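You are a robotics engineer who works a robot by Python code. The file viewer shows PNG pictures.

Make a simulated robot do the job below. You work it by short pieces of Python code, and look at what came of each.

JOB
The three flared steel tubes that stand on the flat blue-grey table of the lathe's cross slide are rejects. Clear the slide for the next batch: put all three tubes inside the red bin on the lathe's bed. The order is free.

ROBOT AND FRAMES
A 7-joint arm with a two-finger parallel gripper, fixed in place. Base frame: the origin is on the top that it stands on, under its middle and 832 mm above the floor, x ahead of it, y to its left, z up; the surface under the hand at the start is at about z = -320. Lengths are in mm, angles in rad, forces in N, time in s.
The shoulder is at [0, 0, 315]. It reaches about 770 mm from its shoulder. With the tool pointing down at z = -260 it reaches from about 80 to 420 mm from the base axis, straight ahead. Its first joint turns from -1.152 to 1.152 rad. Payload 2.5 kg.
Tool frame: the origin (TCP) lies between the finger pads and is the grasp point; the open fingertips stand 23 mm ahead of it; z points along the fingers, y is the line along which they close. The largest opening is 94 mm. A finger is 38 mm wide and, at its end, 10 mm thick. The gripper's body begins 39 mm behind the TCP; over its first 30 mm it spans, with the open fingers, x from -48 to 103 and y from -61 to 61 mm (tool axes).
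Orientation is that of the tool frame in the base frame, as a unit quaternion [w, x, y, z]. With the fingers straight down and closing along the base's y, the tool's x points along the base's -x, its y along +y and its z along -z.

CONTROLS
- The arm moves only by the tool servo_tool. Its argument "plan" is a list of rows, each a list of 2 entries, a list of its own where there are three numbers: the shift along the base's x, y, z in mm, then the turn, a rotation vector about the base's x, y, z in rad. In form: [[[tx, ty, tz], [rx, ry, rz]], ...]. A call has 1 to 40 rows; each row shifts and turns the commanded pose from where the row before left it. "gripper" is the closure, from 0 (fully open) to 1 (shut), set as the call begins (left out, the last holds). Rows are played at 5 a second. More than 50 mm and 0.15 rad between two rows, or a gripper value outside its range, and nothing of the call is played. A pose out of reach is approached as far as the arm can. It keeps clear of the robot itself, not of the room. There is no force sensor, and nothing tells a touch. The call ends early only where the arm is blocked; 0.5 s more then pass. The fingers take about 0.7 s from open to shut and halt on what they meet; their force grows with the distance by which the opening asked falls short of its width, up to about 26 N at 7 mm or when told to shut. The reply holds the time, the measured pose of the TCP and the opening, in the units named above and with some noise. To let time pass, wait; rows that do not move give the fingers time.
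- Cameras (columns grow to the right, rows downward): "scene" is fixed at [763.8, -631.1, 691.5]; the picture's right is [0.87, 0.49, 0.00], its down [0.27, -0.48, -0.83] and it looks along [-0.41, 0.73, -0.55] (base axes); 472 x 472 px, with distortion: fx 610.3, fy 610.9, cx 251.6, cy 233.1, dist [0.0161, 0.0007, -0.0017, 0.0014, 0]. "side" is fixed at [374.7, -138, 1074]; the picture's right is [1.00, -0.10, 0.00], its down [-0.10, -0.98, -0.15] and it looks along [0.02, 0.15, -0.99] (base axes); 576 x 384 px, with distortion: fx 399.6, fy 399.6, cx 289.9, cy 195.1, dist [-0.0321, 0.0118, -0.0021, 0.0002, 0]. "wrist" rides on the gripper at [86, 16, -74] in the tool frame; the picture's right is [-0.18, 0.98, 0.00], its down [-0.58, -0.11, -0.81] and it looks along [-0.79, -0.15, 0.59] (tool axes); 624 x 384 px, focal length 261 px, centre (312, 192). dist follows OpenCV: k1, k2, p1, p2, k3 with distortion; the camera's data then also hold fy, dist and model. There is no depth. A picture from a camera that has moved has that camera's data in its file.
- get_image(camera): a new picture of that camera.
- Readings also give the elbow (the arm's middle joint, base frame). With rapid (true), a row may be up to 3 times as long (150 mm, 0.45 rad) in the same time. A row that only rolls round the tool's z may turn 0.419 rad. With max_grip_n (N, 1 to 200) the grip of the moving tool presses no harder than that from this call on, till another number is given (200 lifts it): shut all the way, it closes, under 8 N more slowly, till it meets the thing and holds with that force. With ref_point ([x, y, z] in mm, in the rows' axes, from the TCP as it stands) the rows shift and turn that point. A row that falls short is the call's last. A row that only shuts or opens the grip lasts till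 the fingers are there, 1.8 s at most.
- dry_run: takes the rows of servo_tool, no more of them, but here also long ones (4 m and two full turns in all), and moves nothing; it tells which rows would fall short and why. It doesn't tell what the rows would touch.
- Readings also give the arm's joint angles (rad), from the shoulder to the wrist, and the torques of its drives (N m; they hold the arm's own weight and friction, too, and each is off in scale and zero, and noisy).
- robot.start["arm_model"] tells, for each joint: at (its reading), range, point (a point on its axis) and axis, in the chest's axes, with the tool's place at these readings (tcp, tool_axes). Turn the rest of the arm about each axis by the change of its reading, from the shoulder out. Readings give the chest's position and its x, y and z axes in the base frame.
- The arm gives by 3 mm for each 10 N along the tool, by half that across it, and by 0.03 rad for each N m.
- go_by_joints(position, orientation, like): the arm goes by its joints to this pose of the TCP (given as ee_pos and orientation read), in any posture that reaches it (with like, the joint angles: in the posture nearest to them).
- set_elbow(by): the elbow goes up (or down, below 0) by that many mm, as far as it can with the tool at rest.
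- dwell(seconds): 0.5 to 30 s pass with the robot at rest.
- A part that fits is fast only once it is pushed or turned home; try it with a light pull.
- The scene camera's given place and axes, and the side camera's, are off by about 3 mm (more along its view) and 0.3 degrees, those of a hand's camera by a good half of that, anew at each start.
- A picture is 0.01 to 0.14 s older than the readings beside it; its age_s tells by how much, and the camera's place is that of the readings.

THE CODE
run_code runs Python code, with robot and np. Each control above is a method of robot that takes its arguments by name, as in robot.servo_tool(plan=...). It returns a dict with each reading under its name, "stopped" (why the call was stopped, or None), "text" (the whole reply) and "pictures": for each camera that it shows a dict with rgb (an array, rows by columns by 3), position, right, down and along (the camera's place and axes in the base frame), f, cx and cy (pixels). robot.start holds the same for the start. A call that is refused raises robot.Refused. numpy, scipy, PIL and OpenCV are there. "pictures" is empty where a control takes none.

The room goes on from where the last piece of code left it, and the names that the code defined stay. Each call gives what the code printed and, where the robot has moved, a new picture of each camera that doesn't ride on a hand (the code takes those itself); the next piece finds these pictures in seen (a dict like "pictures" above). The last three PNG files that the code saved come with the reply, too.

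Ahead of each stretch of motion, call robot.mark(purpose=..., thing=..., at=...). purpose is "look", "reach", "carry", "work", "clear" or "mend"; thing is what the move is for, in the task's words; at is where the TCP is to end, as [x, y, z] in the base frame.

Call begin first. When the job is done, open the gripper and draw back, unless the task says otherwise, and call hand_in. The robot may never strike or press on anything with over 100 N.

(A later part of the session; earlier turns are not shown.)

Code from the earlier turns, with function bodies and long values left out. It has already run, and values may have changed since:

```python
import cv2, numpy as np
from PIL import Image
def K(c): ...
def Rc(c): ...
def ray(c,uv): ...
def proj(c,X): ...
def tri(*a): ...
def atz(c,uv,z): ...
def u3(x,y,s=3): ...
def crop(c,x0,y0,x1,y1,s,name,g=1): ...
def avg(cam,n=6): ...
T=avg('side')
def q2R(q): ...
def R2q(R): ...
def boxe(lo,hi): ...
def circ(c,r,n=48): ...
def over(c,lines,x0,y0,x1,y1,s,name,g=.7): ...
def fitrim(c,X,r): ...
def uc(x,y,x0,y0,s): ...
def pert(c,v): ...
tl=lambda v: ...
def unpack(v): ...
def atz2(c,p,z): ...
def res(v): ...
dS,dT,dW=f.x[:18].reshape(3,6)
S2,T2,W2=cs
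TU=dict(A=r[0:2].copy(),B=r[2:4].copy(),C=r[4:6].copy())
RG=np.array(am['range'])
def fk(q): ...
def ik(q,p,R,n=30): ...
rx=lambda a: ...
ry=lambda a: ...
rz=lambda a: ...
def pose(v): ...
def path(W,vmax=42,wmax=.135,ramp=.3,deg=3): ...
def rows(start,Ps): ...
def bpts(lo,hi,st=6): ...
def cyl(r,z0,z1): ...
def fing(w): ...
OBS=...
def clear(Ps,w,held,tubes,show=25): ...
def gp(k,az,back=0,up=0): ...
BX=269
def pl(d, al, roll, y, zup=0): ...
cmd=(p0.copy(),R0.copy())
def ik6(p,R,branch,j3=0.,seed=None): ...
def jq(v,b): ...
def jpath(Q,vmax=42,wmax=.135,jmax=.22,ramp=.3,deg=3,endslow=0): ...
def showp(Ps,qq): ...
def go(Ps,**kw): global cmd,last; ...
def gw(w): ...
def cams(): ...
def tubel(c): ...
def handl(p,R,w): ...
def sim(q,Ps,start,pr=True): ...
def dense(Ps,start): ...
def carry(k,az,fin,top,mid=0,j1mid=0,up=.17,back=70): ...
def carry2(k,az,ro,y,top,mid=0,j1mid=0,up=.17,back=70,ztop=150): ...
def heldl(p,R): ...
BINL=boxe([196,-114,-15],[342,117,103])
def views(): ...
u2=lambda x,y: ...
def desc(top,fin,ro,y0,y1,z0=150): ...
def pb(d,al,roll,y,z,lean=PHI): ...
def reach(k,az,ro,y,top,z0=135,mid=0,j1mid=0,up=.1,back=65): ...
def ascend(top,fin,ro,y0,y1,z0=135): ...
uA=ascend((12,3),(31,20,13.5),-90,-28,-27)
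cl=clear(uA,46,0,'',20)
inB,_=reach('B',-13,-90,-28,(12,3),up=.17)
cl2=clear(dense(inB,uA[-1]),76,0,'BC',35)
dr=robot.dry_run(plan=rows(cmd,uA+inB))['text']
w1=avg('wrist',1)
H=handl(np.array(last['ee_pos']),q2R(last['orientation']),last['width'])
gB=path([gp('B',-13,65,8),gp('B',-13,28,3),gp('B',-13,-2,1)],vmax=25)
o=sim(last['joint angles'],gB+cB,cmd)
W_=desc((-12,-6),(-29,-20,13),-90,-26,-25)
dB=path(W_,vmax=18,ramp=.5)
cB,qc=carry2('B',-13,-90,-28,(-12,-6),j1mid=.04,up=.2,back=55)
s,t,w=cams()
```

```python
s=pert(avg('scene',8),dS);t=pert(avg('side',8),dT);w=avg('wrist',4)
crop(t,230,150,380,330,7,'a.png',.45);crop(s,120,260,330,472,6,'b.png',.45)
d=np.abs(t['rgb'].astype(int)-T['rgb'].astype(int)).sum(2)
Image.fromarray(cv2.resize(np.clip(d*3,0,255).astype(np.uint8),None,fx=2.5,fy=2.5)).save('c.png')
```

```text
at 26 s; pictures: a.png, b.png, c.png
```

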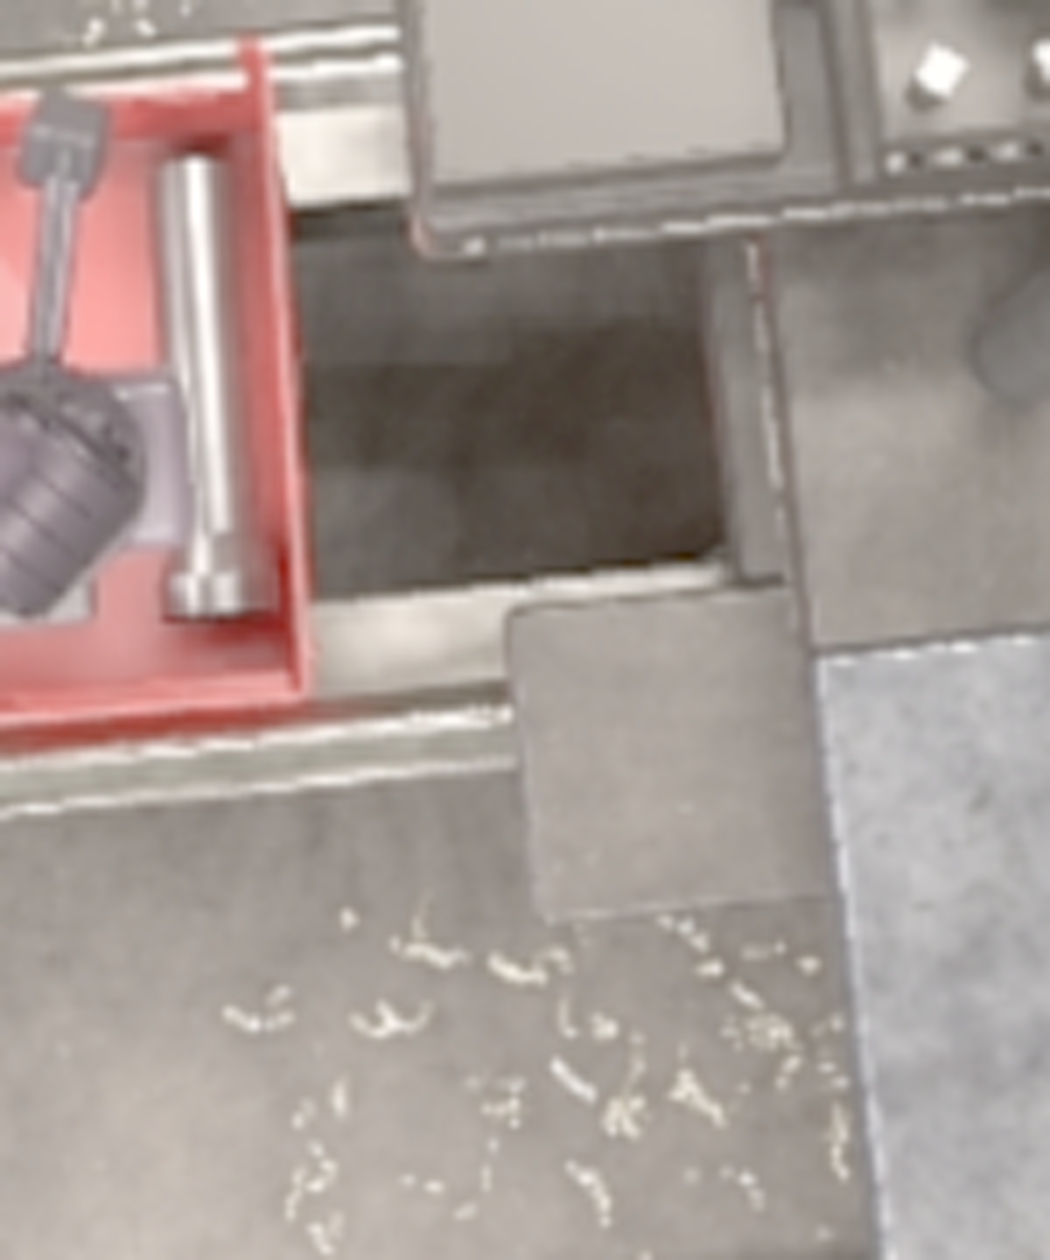

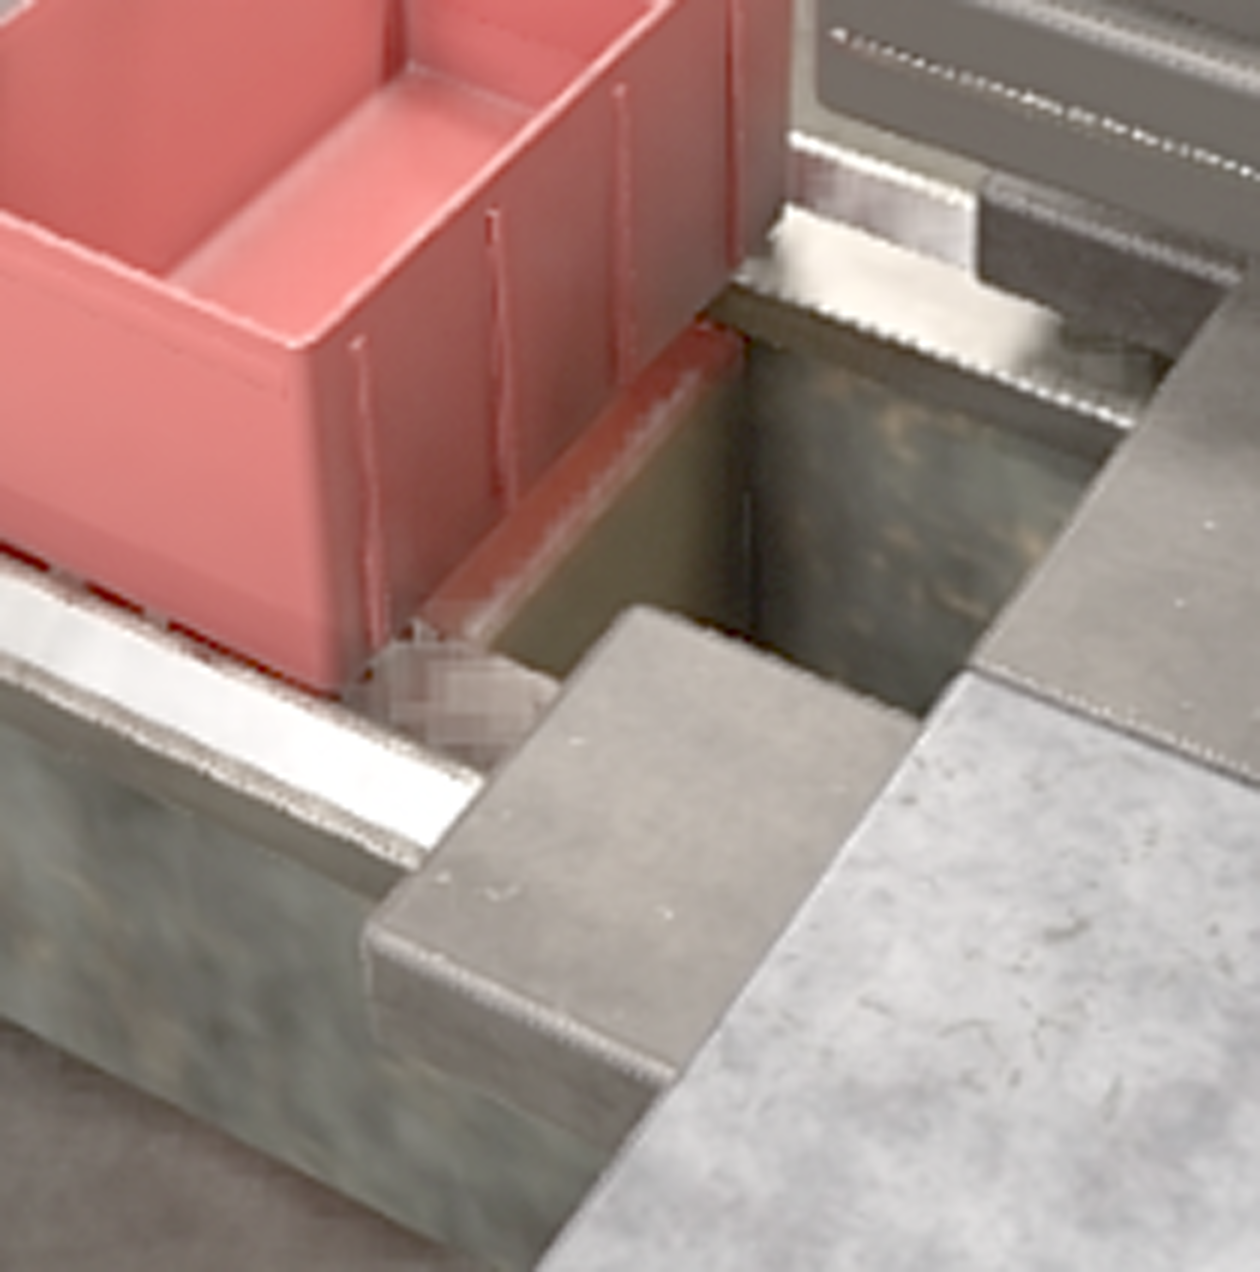

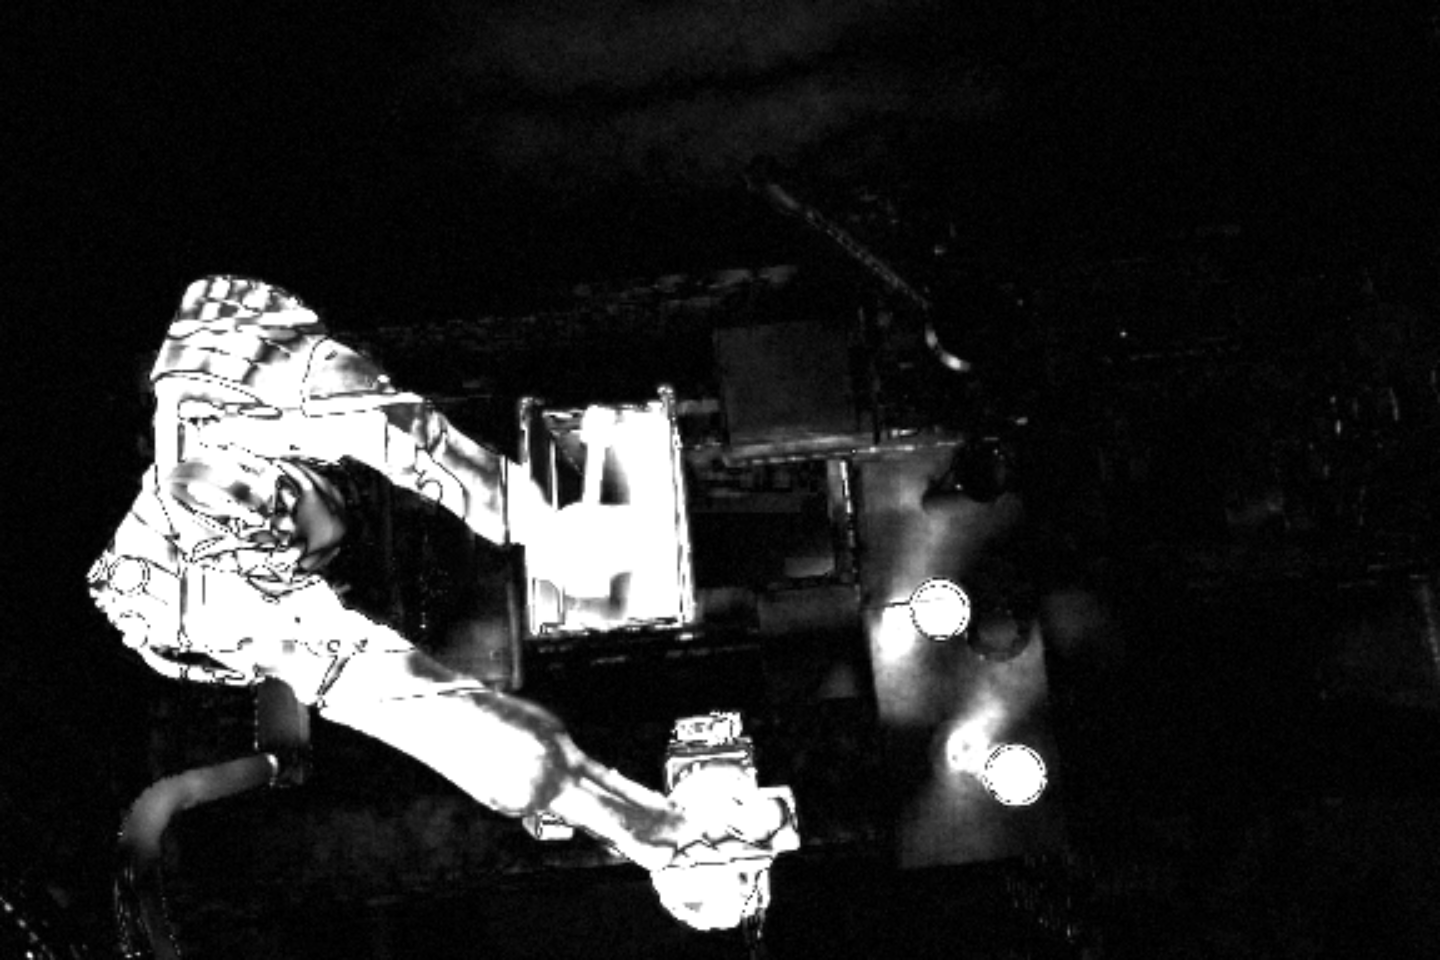

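```python
v0_=pb(-12,-6,-90,-28,150);v1_=[372,-22,165,0,-2,32,-90]
lk=path([v0_,[310,-28,175,0,-5,22,-90],v1_],vmax=35)
o=sim(last['joint angles'],lk,cmd);cl=clear(lk,94,0,'C',40);print(cl)
dr=robot.dry_run(plan=rows(cmd,lk))['text'];print(dr)
assert 'every row' in dr and min(v[0] for v in cl.values())>15
robot.mark(purpose='mend',thing='second flared steel tube (fallen; look for it in the bed pocket)',at=lk[-1][0].round(1).tolist())
go(lk,gripper=0.0)
wl1=avg('wrist',6);crop(wl1,0,0,624,384,2,'a.png',.7);crop(wl1,160,0,480,240,4,'b.png',.5)
```

```text
0 [275. -28. 157.] [-0.25  0.44 -0.56  2.27  0.67  0.79  0.75] [147.  23. 577.]
1 [302. -27. 165.] [-0.19  0.48 -0.53  2.17  0.72  0.9   0.71] [160.  16. 570.]
2 [329. -25. 168.] [-0.12  0.54 -0.49  2.06  0.79  0.99  0.68] [176.   9. 559.]
3 [357. -23. 167.] [-0.07  0.62 -0.45  1.95  0.85  1.07  0.65] [194.   1. 546.]
4 [372. -22. 165.] [-0.04  0.66 -0.42  1.89  0.89  1.11  0.64] [204.  -4. 537.]
{('fing', 'bin+x'): (32.5, 0), ('fing', 'slide'): (24.8, 4)}
every row is in reach
None 27.4 pos [374.4, -26.6, 173.4] err [ 2.1  1.2 -0.9] [0.002 0.001 0.002] w 93.5 q [-0.03, 0.66, -0.412, 1.885, 0.881, 1.107, 0.646] elbow [204.1, -2.4, 538.3]
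at 27 s; pictures: scene, side, a.png, b.png
```

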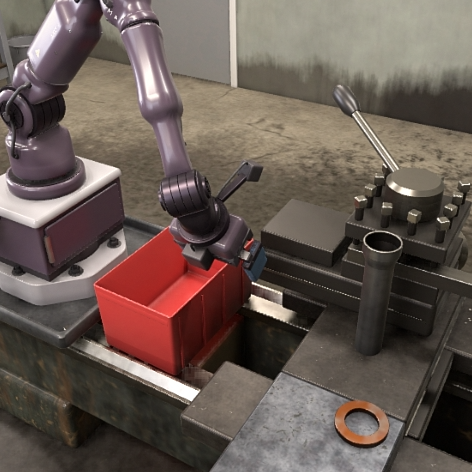

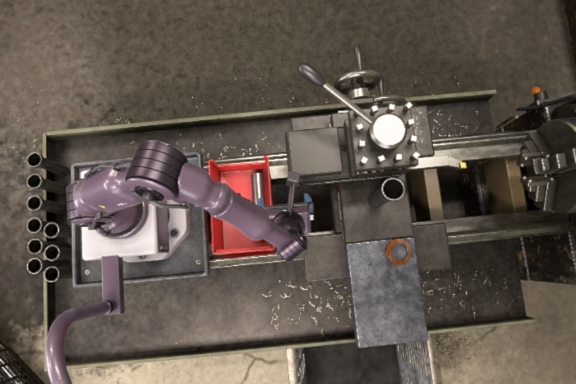

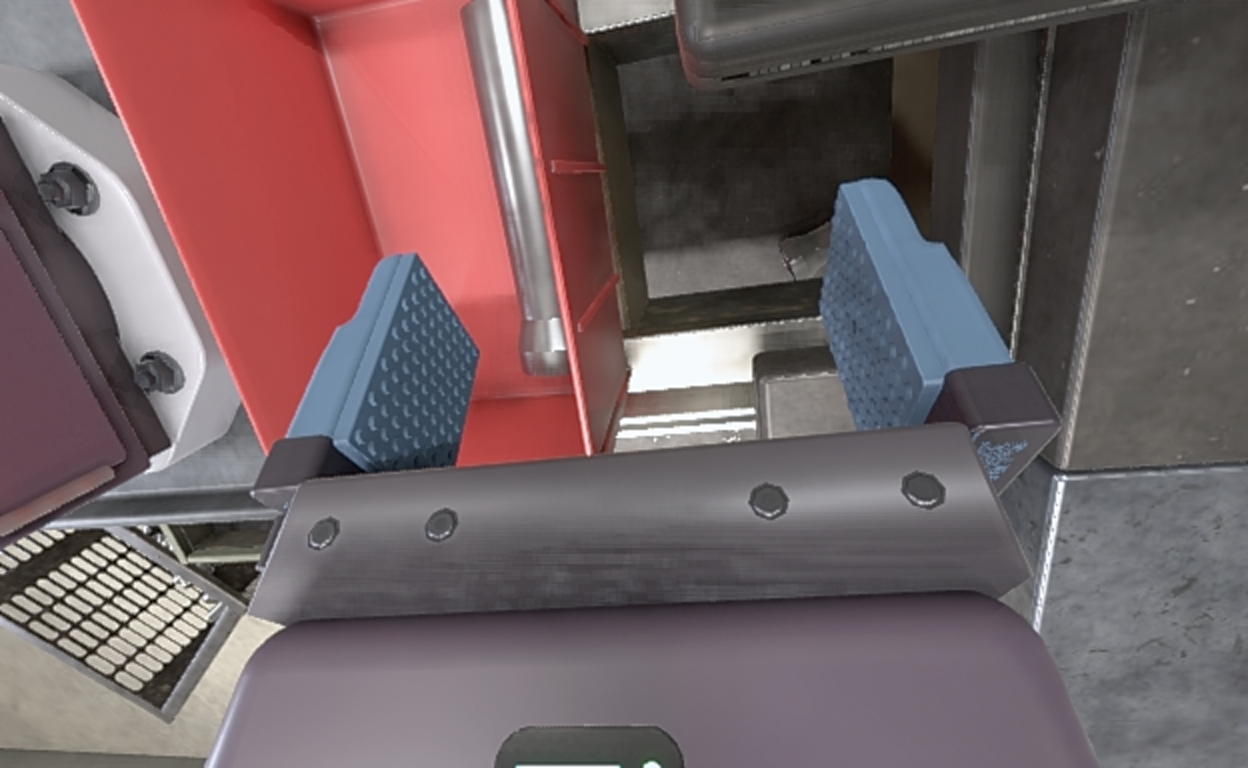

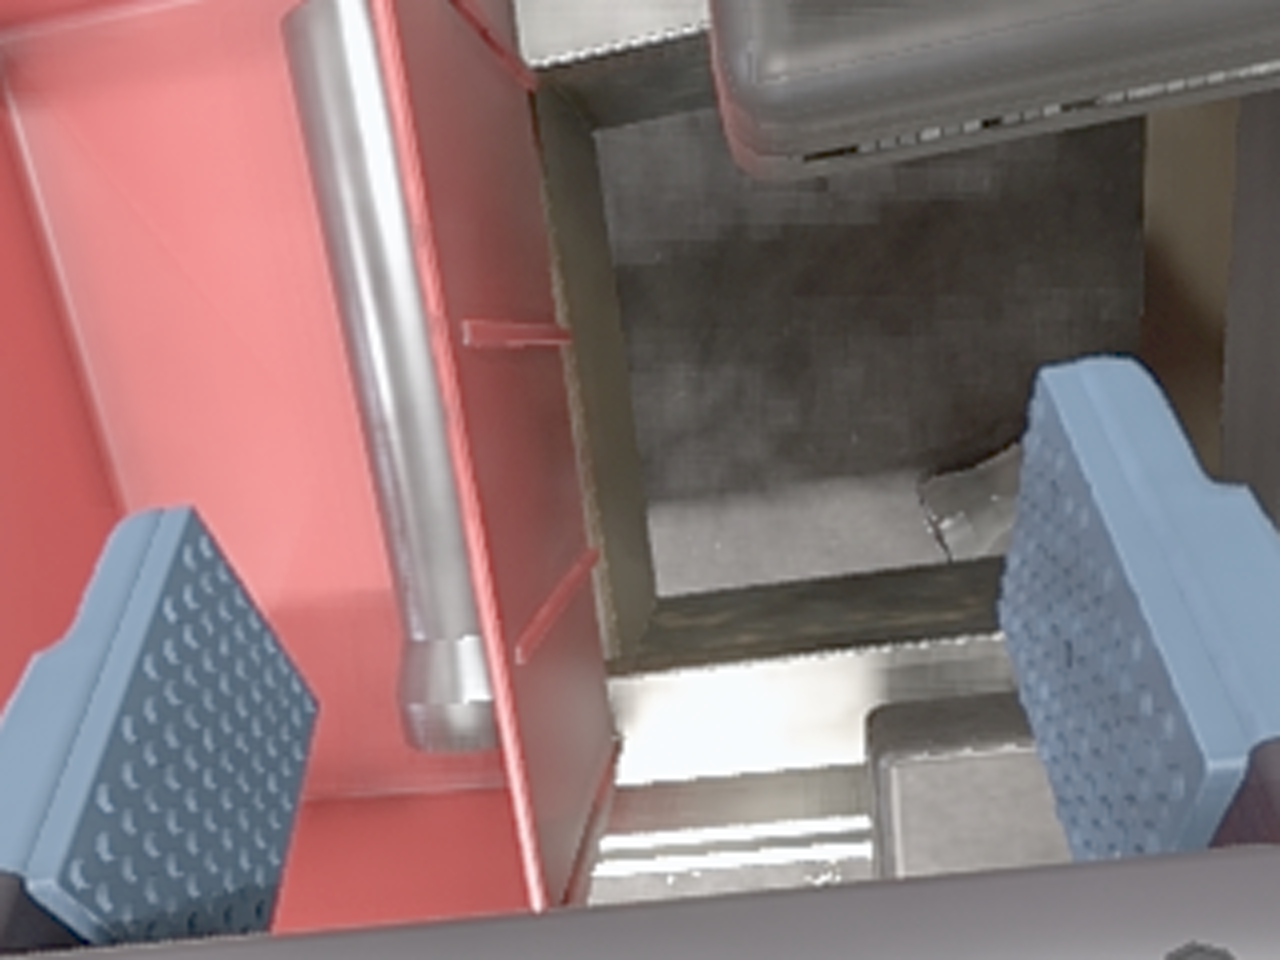

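```python
ub=lambda x,y:uc(x,y,160,0,4)
print(wl1['position'])
for z in (-280,-297,-320):
    print(z,[atz(wl1,ub(*p),z)[:2] for p in ((922,485),(950,560),(1020,443),(958,525))])
print('way edges',atz(wl1,ub(610,677),-22),atz(wl1,ub(1000,635),-22),atz(wl1,ub(530,65),-22))
for z in (-140,-160,-180,-200,-220):
    print(z,'corner-y',atz(wl1,ub(657,598),z)[:2],'corner+y',atz(wl1,ub(597,130),z)[:2],'rib2',atz(wl1,ub(1143,120),z)[:2],atz(wl1,ub(1140,360),z)[:2])
sb=lambda x,y:uc(x,y,120,260,6)
print('rib corner top',atz(S2,sb(745,335),-40),atz(S2,sb(745,335),-30))
for y in (-135,-145,-155):
    o_,d_=ray(S2,sb(200,1135));print('bed bottom edge',(o_+d_*(y-o_[1])/d_[1]).round())
print('V way',atz(T2,uc(250,790,230,150,7),-22),atz(T2,uc(250,790,230,150,7),-10))
print('tray rim',[atz(T2,u3(*p),z) for p in ((600,1055),(1000,1025),(600,355)) for z in (-250,-320)])
crop(S2,0,300,240,472,6,'a.png',.5);crop(wl1,360,90,440,160,14,'b.png',.6)
```

```text
[394.2   5.4 285.1]
-280 [array([467.8, -77.3]), array([ 480.1, -117.6]), array([515.7, -63.5]), array([ 484.7, -100. ])]
-297 [array([470. , -79.8]), array([ 482.7, -121.3]), array([519.3, -65.5]), array([ 487.4, -103.1])]
-320 [array([473. , -83.1]), array([ 486.2, -126.3]), array([524.3, -68.3]), array([ 491.1, -107.4])]
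way edges [338.5 -84.5 -22. ] [454.  -85.1 -22. ] [343.4  77.7 -22. ]
-140 corner-y [341.9 -87.6] corner+y [344.1  81.9] rib2 [525.9  52.2] [527.  -23.5]
-160 corner-y [339.5 -92. ] corner+y [341.7  85.5] rib2 [532.1  54.4] [533.2 -24.9]
-180 corner-y [337.  -96.4] corner+y [339.4  89.1] rib2 [538.3  56.6] [539.5 -26.2]
-200 corner-y [ 334.6 -100.7] corner+y [337.   92.7] rib2 [544.5  58.8] [545.7 -27.6]
-220 corner-y [ 332.1 -105.1] corner+y [334.7  96.3] rib2 [550.7  61. ] [552. -29.]
rib corner top [342.8  78.7 -40. ] [348.6  69.  -30. ]
bed bottom edge [ 284. -135. -204.]
bed bottom edge [ 294. -145. -186.]
bed bottom edge [ 304. -155. -168.]
V way [ 306.2 -147.9  -22. ] [ 306.9 -147.9  -10. ]
tray rim [array([  59. , -409.5, -250. ]), array([  42.5, -423.5, -320. ]), array([ 486.1, -418.4, -250. ]), array([ 492.1, -432.9, -320. ]), array([ 106.8,  366.6, -250. ]), array([  92.8,  393.5, -320. ])]
at 27 s; pictures: a.png, b.png
```

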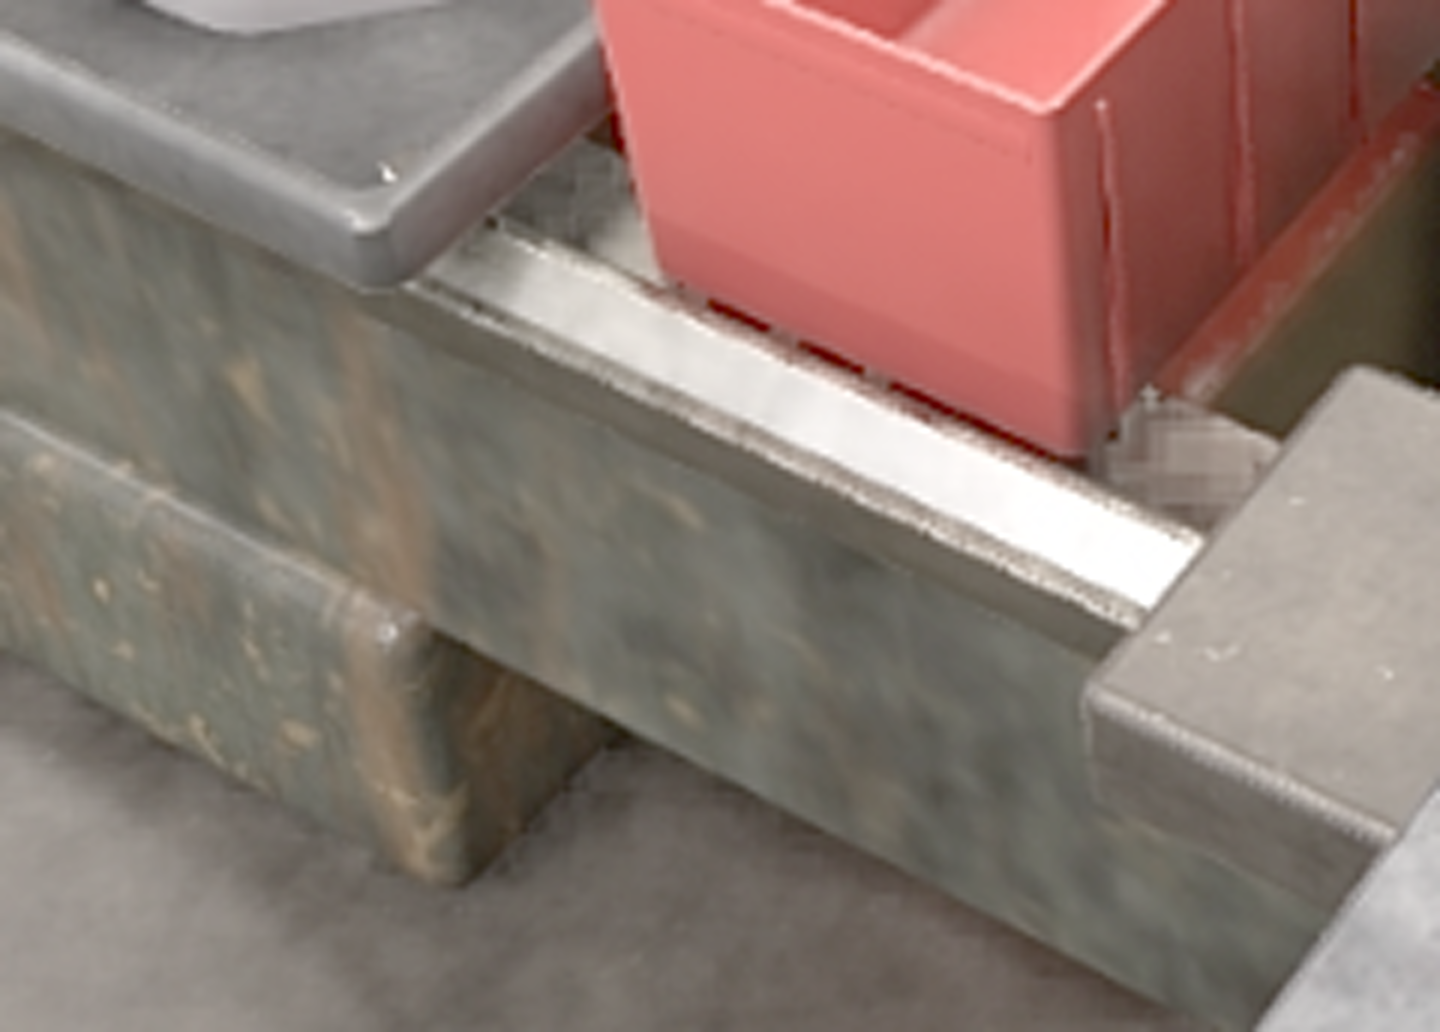

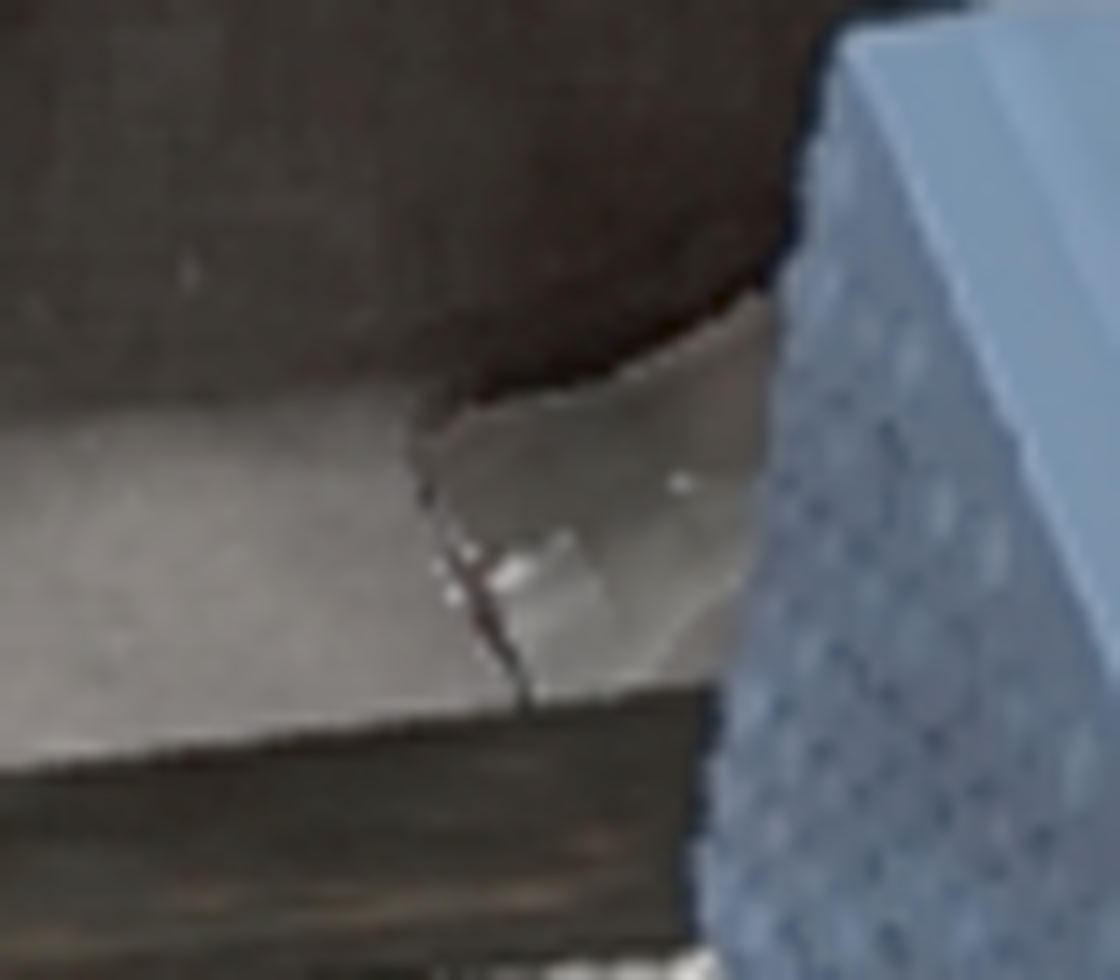

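```python
v2_=[400,-8,185,0,15,32,-90]
lk=path([v1_,v2_],vmax=25)
o=sim(last['joint angles'],lk,cmd);cl=clear(lk,94,0,'C',40);print(cl)
print(pose(v2_)[0]+pose(v2_)[1]@[86,16,-74])
```

```text
0 [378. -19. 169.] [-0.02  0.63 -0.4   1.91  0.92  1.06  0.59] [197.  -6. 542.]
1 [387. -15. 175.] [-0.02  0.6  -0.38  1.94  0.98  1.01  0.52] [190.  -7. 548.]
2 [395. -11. 181.] [-0.01  0.57 -0.36  1.96  1.04  0.95  0.44] [184.  -8. 553.]
3 [400.  -8. 185.] [-0.    0.56 -0.34  1.98  1.09  0.92  0.39] [180.  -9. 556.]
{('fing', 'slide'): (25.8, 0), ('fing', 'plate'): (30.7, 2)}
[385.003  19.889 302.789]
at 27 s; pictures: none, as the robot has not moved
```

```python
v2_=[388,-22,205,0,7,17,-90]
lk=path([v1_,v2_],vmax=25)
cl=clear(lk,94,0,'C',40);print(cl,pose(v2_)[0]+pose(v2_)[1]@[86,16,-74])
assert 'every row' in robot.dry_run(plan=rows(cmd,lk))['text']
robot.mark(purpose='mend',thing='second flared steel tube (fallen; see how it lies)',at=lk[-1][0].round(1).tolist())
go(lk,gripper=gw(64));print(last['joint torques'])
wl2=avg('wrist',10);crop(wl2,0,0,624,384,2,'a.png',.7);crop(wl2,260,0,460,130,7,'b.png',.5)
```

```text
{('fing', 'slide'): (29.4, 0)} [390.91   35.391 312.586]
None 28.7 pos [387.0, -24.7, 215.6] err [0.3 0.5 0.2] [ 0.003 -0.002  0.002] w 63.8 q [-0.216, 0.476, -0.503, 1.957, 0.749, 0.862, 0.787] elbow [157.8, 19.7, 570.4]
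[-0.11, -9.02, -1.27, -3.39, 0.19, 0.25, 0.02]
at 29 s; pictures: scene, side, a.png, b.png
```

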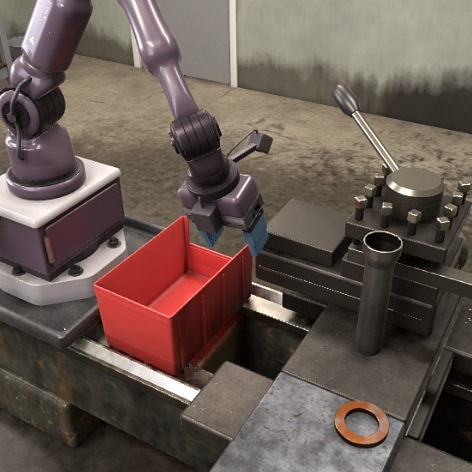

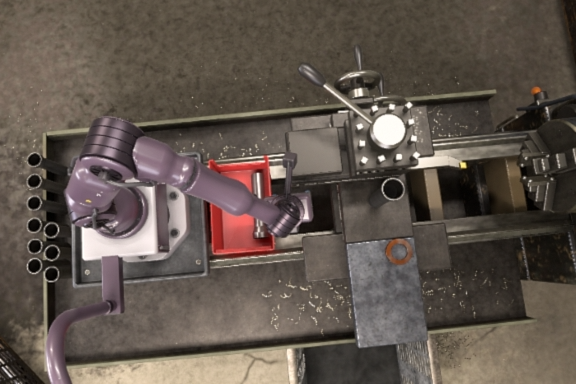

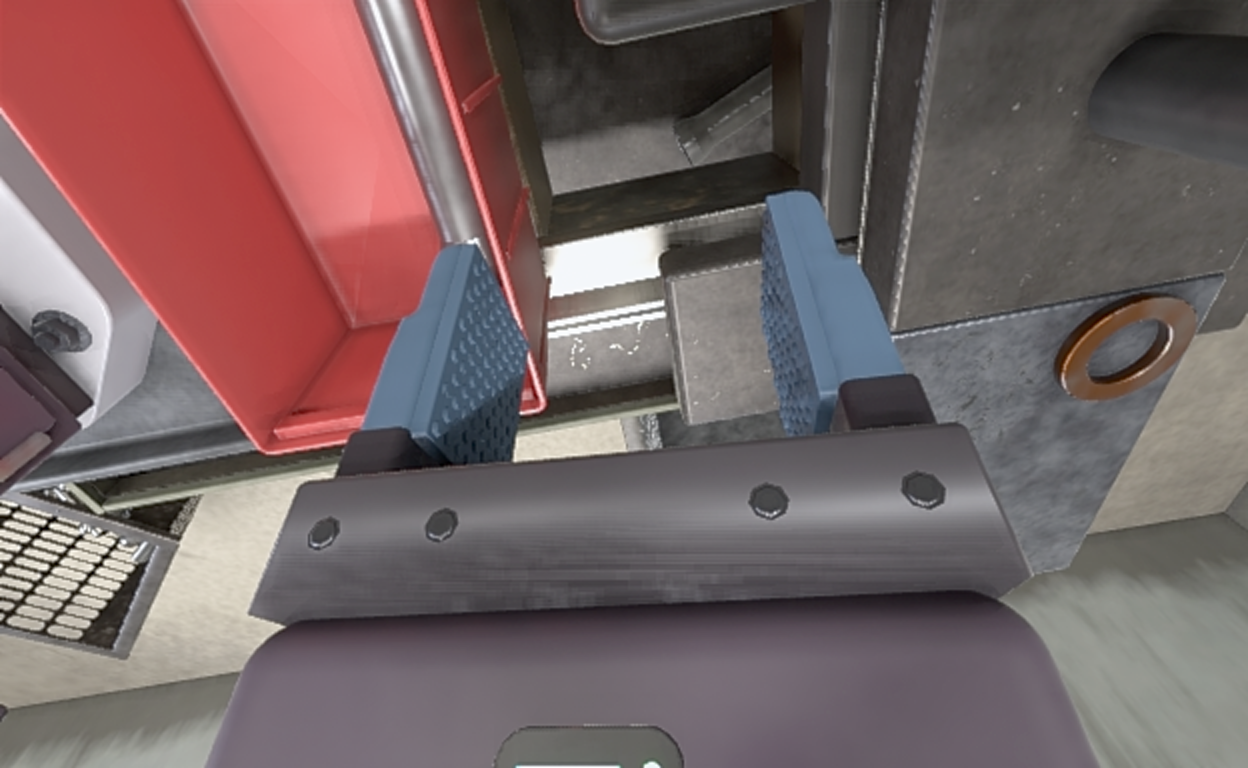

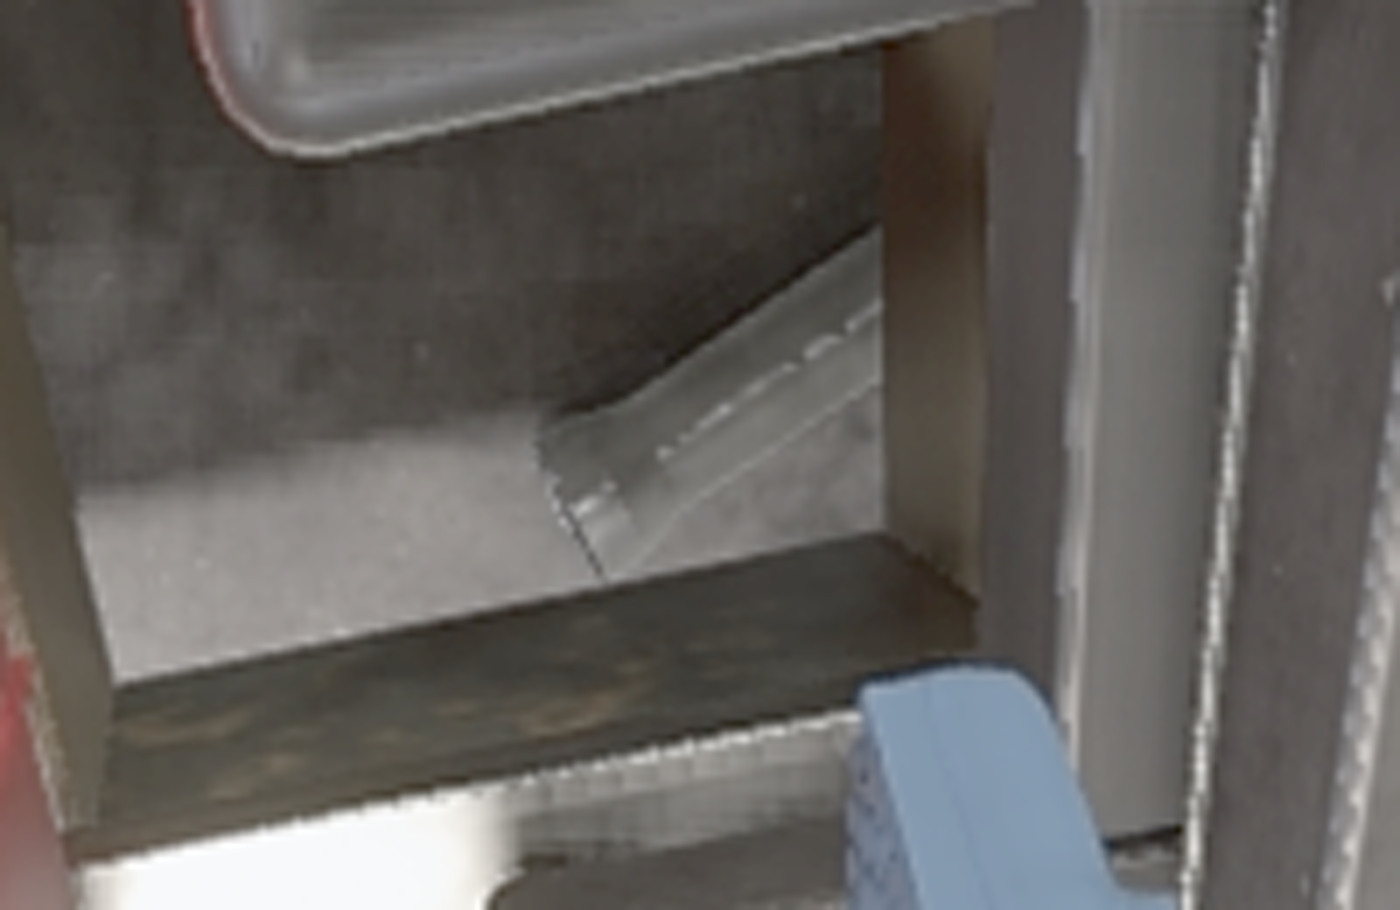

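```python
ub2=lambda x,y:uc(x,y,260,0,7)
e1=[atz(wl2,ub2(*p),-299) for p in ((630,392),(878,224))];e2=[atz(wl2,ub2(*p),-299) for p in ((685,512),(880,384))]
print(e1,e2);c0=(e1[0]+e2[0])/2;c1=(e1[1]+e2[1])/2;print(c0,c1,np.degrees(np.arctan2(*(c1-c0)[[1,0]])),[np.degrees(np.arctan2(*(e[1]-e[0])[[1,0]])) for e in (e1,e2)])
print('flare',[atz(wl2,ub2(*p),-297) for p in ((540,432),(606,578))])
print('corner-y',tri((wl1,ub(657,598)),(wl2,ub2(115,690))))
for z in (-160,-180,-200):print(z,atz(wl2,ub2(115,690),z),atz(wl2,ub2(885,533),z))
print('way',atz(wl2,ub2(80,865),-22),'bridge',[atz(wl2,u2(*p),z) for p,z in (((803,100),-10),((830,100),33),((870,100),33),((925,100),93))])
print('wing',tri((wl2,u2(672,280)),(S2,u3(680,1083))),atz(wl2,u2(690,422),33),'Vway',[atz(wl2,u2(*p),z) for p,z in (((552,300),-22),((552,320),-8),((552,335),-22))])
sa=lambda x,y:uc(x,y,0,300,6)
def aty(c,uv,y):o_,d_=ray(c,uv);return (o_+d_*(y-o_[1])/d_[1]).round()
print('foot bottom corner',atz(S2,sa(455,885),-320),'foot',atz(S2,sa(615,742),-320),atz(S2,sa(0,655),-320))
fc=atz(S2,sa(455,885),-320);print('foot top',aty(S2,sa(400,620),fc[1]))
for y in (-130,-140,-150):print(y,'bottom',aty(S2,sa(435,630),y),aty(S2,sa(1190,1030),y),'flange top',aty(S2,sa(700,405),y),'flange bot',aty(S2,sa(700,445),y),'wing bot',aty(S2,sa(1090,790),-203))
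print('plate corner',tri((S2,u3(188,1000)),(T2,u3(622,822))))
print('tray',[(atz(wl2,u2(*p),z)) for p in ((600,400),(600,418)) for z in (-320,-280,-250)],[atz(T2,u3(*p),z) for p in ((700,1040),(700,1058)) for z in (-320,-280,-250)])
crop(t,0,200,460,384,3,'a.png',.6)
```

```text
[array([ 496.4,  -72.3, -299. ]), array([ 572.1,  -41.8, -299. ])] [array([ 510.5, -109.2, -299. ]), array([ 572.3,  -84.2, -299. ])]
[ 503.45  -90.75 -299.  ] [ 572.2  -63.  -299. ] 21.980794559310787 [np.float64(21.944811592980088), np.float64(22.024845933969306)]
flare [array([ 467.8,  -77.7, -297. ]), array([ 483.7, -123.6, -297. ])]
corner-y (array([ 335.7,  -97.8, -185.8]), [0.6, 0.6])
-160 [ 338.  -91. -160.] [ 532.2  -90.7 -160. ]
-180 [ 335.7  -96.4 -180. ] [ 538.2  -96.  -180. ]
-200 [ 333.5 -101.7 -200. ] [ 544.1 -101.3 -200. ]
way [339.3 -84.2 -22. ] bridge [array([505. , -26.6, -10. ]), array([503.2, -20.9,  33. ]), array([522.9, -24.6,  33. ]), array([516.3, -15.9,  93. ])]
wing (array([415.5, -96.1,  38.6]), [0.1, 0.1]) [ 415.4 -208.4   33. ] Vway [array([ 335.7, -122.8,  -22. ]), array([ 334.2, -130.9,   -8. ]), array([ 328.6, -150.1,  -22. ])]
foot bottom corner [  88.3 -141.4 -320. ] foot [  95.4  -72.1 -320. ] [-114.7 -148.  -320. ]
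foot top [  94. -141. -190.]
-130 bottom [  94. -130. -206.] [ 373. -130. -210.] flange top [ 225. -130.  -41.] flange bot [ 222. -130.  -58.] wing bot [ 407. -203.   -7.]
-140 bottom [ 107. -140. -188.] [ 381. -140. -193.] flange top [ 236. -140.  -27.] flange bot [ 233. -140.  -43.] wing bot [ 407. -203.   -7.]
-150 bottom [ 120. -150. -171.] [ 389. -150. -175.] flange top [ 246. -150.  -12.] flange bot [ 244. -150.  -28.] wing bot [ 407. -203.   -7.]
plate corner (array([ 156.1, -162.7,   28.2]), [0.4, 0.4])
tray [array([ 314. , -440.3, -320. ]), array([ 318.9, -410.3, -280. ]), array([ 322.6, -387.8, -250. ]), array([ 306.9, -474.9, -320. ]), array([ 312.3, -442.6, -280. ]), array([ 316.3, -418.5, -250. ])] [array([ 155.5, -417.4, -320. ]), array([ 161.7, -409.6, -280. ]), array([ 166.4, -403.7, -250. ]), array([ 154. , -436.8, -320. ]), array([ 160.3, -428.5, -280. ]), array([ 165. , -422.2, -250. ])]
at 29 s; pictures: a.png
```

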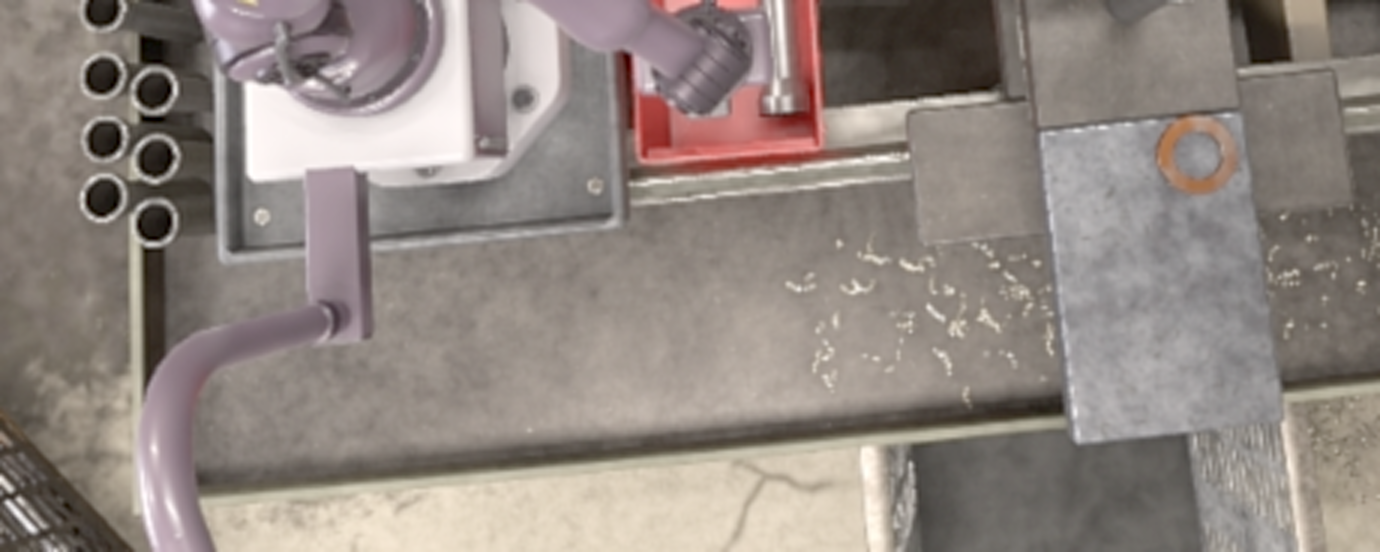

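```python
from scipy.optimize import minimize
for k in ('bin-x','bin+x','bin-y','bin+y','lip-','lip+','floor','backlip'): pass
LOW={'bedwall':([-200,-142,-192],[900,-92,-22]),'flange':([-200,-152,-32],[900,-84,-4]),'foot':([-200,-148,-330],[96,148,-185]),'plate':([-170,-166,-22],[160,166,30]),
'wing':([408,-210,-25],[800,-90,40]),'table':([513,-368,30],[684,160,94]),'bin':([186,-120,-22],[345,122,104]),'tray':([-300,-430,-360],[1200,400,-320]),'trayrim':([-300,-428,-330],[1200,-404,-245]),'rib':([315,-95,-190],[345,95,-30]),'rib2':([535,-95,-190],[565,95,-30])}
LO=np.array([v[0] for v in LOW.values()],float);HI=np.array([v[1] for v in LOW.values()],float);LN=list(LOW)
def sd(M):
    d=np.maximum(LO[None]-M[:,None],M[:,None]-HI[None]);return np.linalg.norm(np.maximum(d,0),axis=2)+np.minimum(d.max(2),0)
def corners(lo,hi,n=(2,2,2)):
    return np.array(np.meshgrid(*[np.linspace(a,b,k) for a,b,k in zip(lo,hi,n)])).reshape(3,-1).T
def hsph(w,stick=None):
    o=[(corners([-19,-40,-88],[19,40,-46],(3,4,3)),8),(corners([-42,-12,-82],[-33,12,-56]),6),(np.array([[98,18,-82.]]),24),(np.linspace([35,8,-110],[90,16,-92],4),9),(np.array([[0,0,-103.]]),41),(np.array([[0,0,-130.]]),35)]
    for s in (1,-1): o+=[(corners([-14,s*(w/2+5),6],[14,s*(w/2+5),18],(2,1,2)),5),(corners([-13,s*(w/2+7),-35],[13,s*(w/2+7),0],(2,1,3)),7)]
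    if stick is not None:o+=[(np.linspace([0,0,20],[0,0,stick-18],8),18)]
    return np.vstack([a for a,b in o]),np.concatenate([[b]*len(a) for a,b in o])
def spheres(q,H):
    p,R,ps,ax=fk(q);W_=ps[5];f=ax[4]
    A=[W_-f*s for s in np.arange(20,240,15)];ra=[20 if s<95 else 29 for s in np.arange(20,240,15)]
    A+=[W_+ax[5]*s for s in (-14,0,14)];ra+=[29]*3
    A+=[ps[3]]+list(np.linspace(ps[1],ps[3],5)[2:-1]);ra+=[55,42,42]
    return np.vstack([A,H[0]@R.T+p]),np.r_[ra,H[1]]
def clr(q,H,skip=()):
    M,r_=spheres(q,H);D=sd(M)-r_[:,None]
    return {n:round(float(D[:,i].min()),1) for i,n in enumerate(LN) if D[:,i].min()<45}
hB=np.radians(22);aB=np.array([np.cos(hB),np.sin(hB),-.035]);aB/=np.linalg.norm(aB);FB=np.array([476,-101,-296.5])
def solve(cons,H,seeds,obj=None,traymin=3,j4min=.25):
    best=None;ti=LN.index('tray')
    def cc(v):
        M,r_=spheres(v[:7],H);D=sd(M)-r_[:,None];return np.r_[(np.delete(D,ti,1).min(1)-v[7]*100)/100,(D[:,ti].min()-traymin)/100]
    for s in seeds:
        b=[(lo+.06,hi-.06) for lo,hi in RG];b[3]=(j4min,2.5)
        r_=minimize(lambda v:-v[7]+(obj(v[:7]) if obj else 0),np.r_[s,0],method='SLSQP',bounds=b+[(-1,.4)],constraints=[{'type':'ineq','fun':cc}]+[{'type':t_,'fun':(lambda v,f=f:f(*fk(v[:7])[:2]))} for t_,f in cons],options=dict(maxiter=80))
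        if r_.success and (best is None or r_.fun<best.fun):best=r_
    return best
seeds=[np.array([.75,2.0,j3,.6,j5,j6,j7]) for j3,j5,j6,j7 in ((0,-1.2,-1,1.2),(-.6,-1.2,-1,1.2),(.6,-1.2,-1,1.2))]
print(np.linalg.norm(fk(np.array([0,1,0,.035,0,0,0]))[2][5]-[0,0,315]),[ (a,np.linalg.norm(fk(np.array([0,1,0,a,0,0,0]))[2][5]-[0,0,315]).round()) for a in (.2,.3,.5,.7)])
for drag in (60,90,120,150,180):
    c=FB-aB*drag;c[2]=FB[2];g=c+aB*9
    r_=solve([('eq',lambda p,R:np.r_[R[:,1]@(g-p)/100,R[:,1]@aB]),('ineq',lambda p,R:np.r_[12-R[:,2]@(g-p),10-R[:,0]@(g-p),10+R[:,0]@(g-p)]/100)],hsph(60),seeds)
    if r_ is None:print(drag,None);continue
    p,R=fk(r_.x[:7])[:2];print(drag,c.round(),'clear',round(r_.x[7]*100,1),r_.x[:7].round(2),p.round(),R[:,2].round(2),R[:,1].round(2),clr(r_.x[:7],hsph(60)))
```

```text
600.8471110623949 [(0.2, np.float64(602.0)), (0.3, np.float64(601.0)), (0.5, np.float64(595.0)), (0.7, np.float64(582.0))]
60 None
90 [ 393. -135. -296.] clear -49.4 [-0.08  2.   -0.41  0.35  0.02 -1.95  0.16] [556.  69. 127.] [0.33 0.41 0.85] [-0.37  0.88 -0.28] {'flange': 41.3, 'table': -49.4, 'bin': -13.7, 'rib2': 7.7}
120 [ 365. -146. -296.] clear -38.9 [ 0.49  2.    0.08  0.93 -1.46 -0.05  0.54] [ 361. -146. -287.] [ 0.24  0.   -0.97] [-0.38  0.92 -0.09] {'bedwall': -36.5, 'flange': -38.9, 'bin': -11.8, 'tray': 3.7, 'rib': 5.7}
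150 [ 337. -157. -296.] clear -19.1 [ 0.7   2.    0.23  1.   -0.78  0.01 -0.42] [ 334. -158. -288.] [ 0.23  0.06 -0.97] [-0.38  0.93 -0.04] {'bedwall': -19.1, 'flange': -8.2, 'bin': 21.1, 'tray': 5.4, 'rib': 17.6}
180 [ 309. -168. -296.] clear 40.0 [ 1.06  1.69  0.93  0.84 -0.89 -1.77  0.78] [ 446. -408.  268.] [ 0.22 -0.38  0.9 ] [-0.32  0.84  0.44] {}
at 29 s; pictures: none, as the robot has not moved
```

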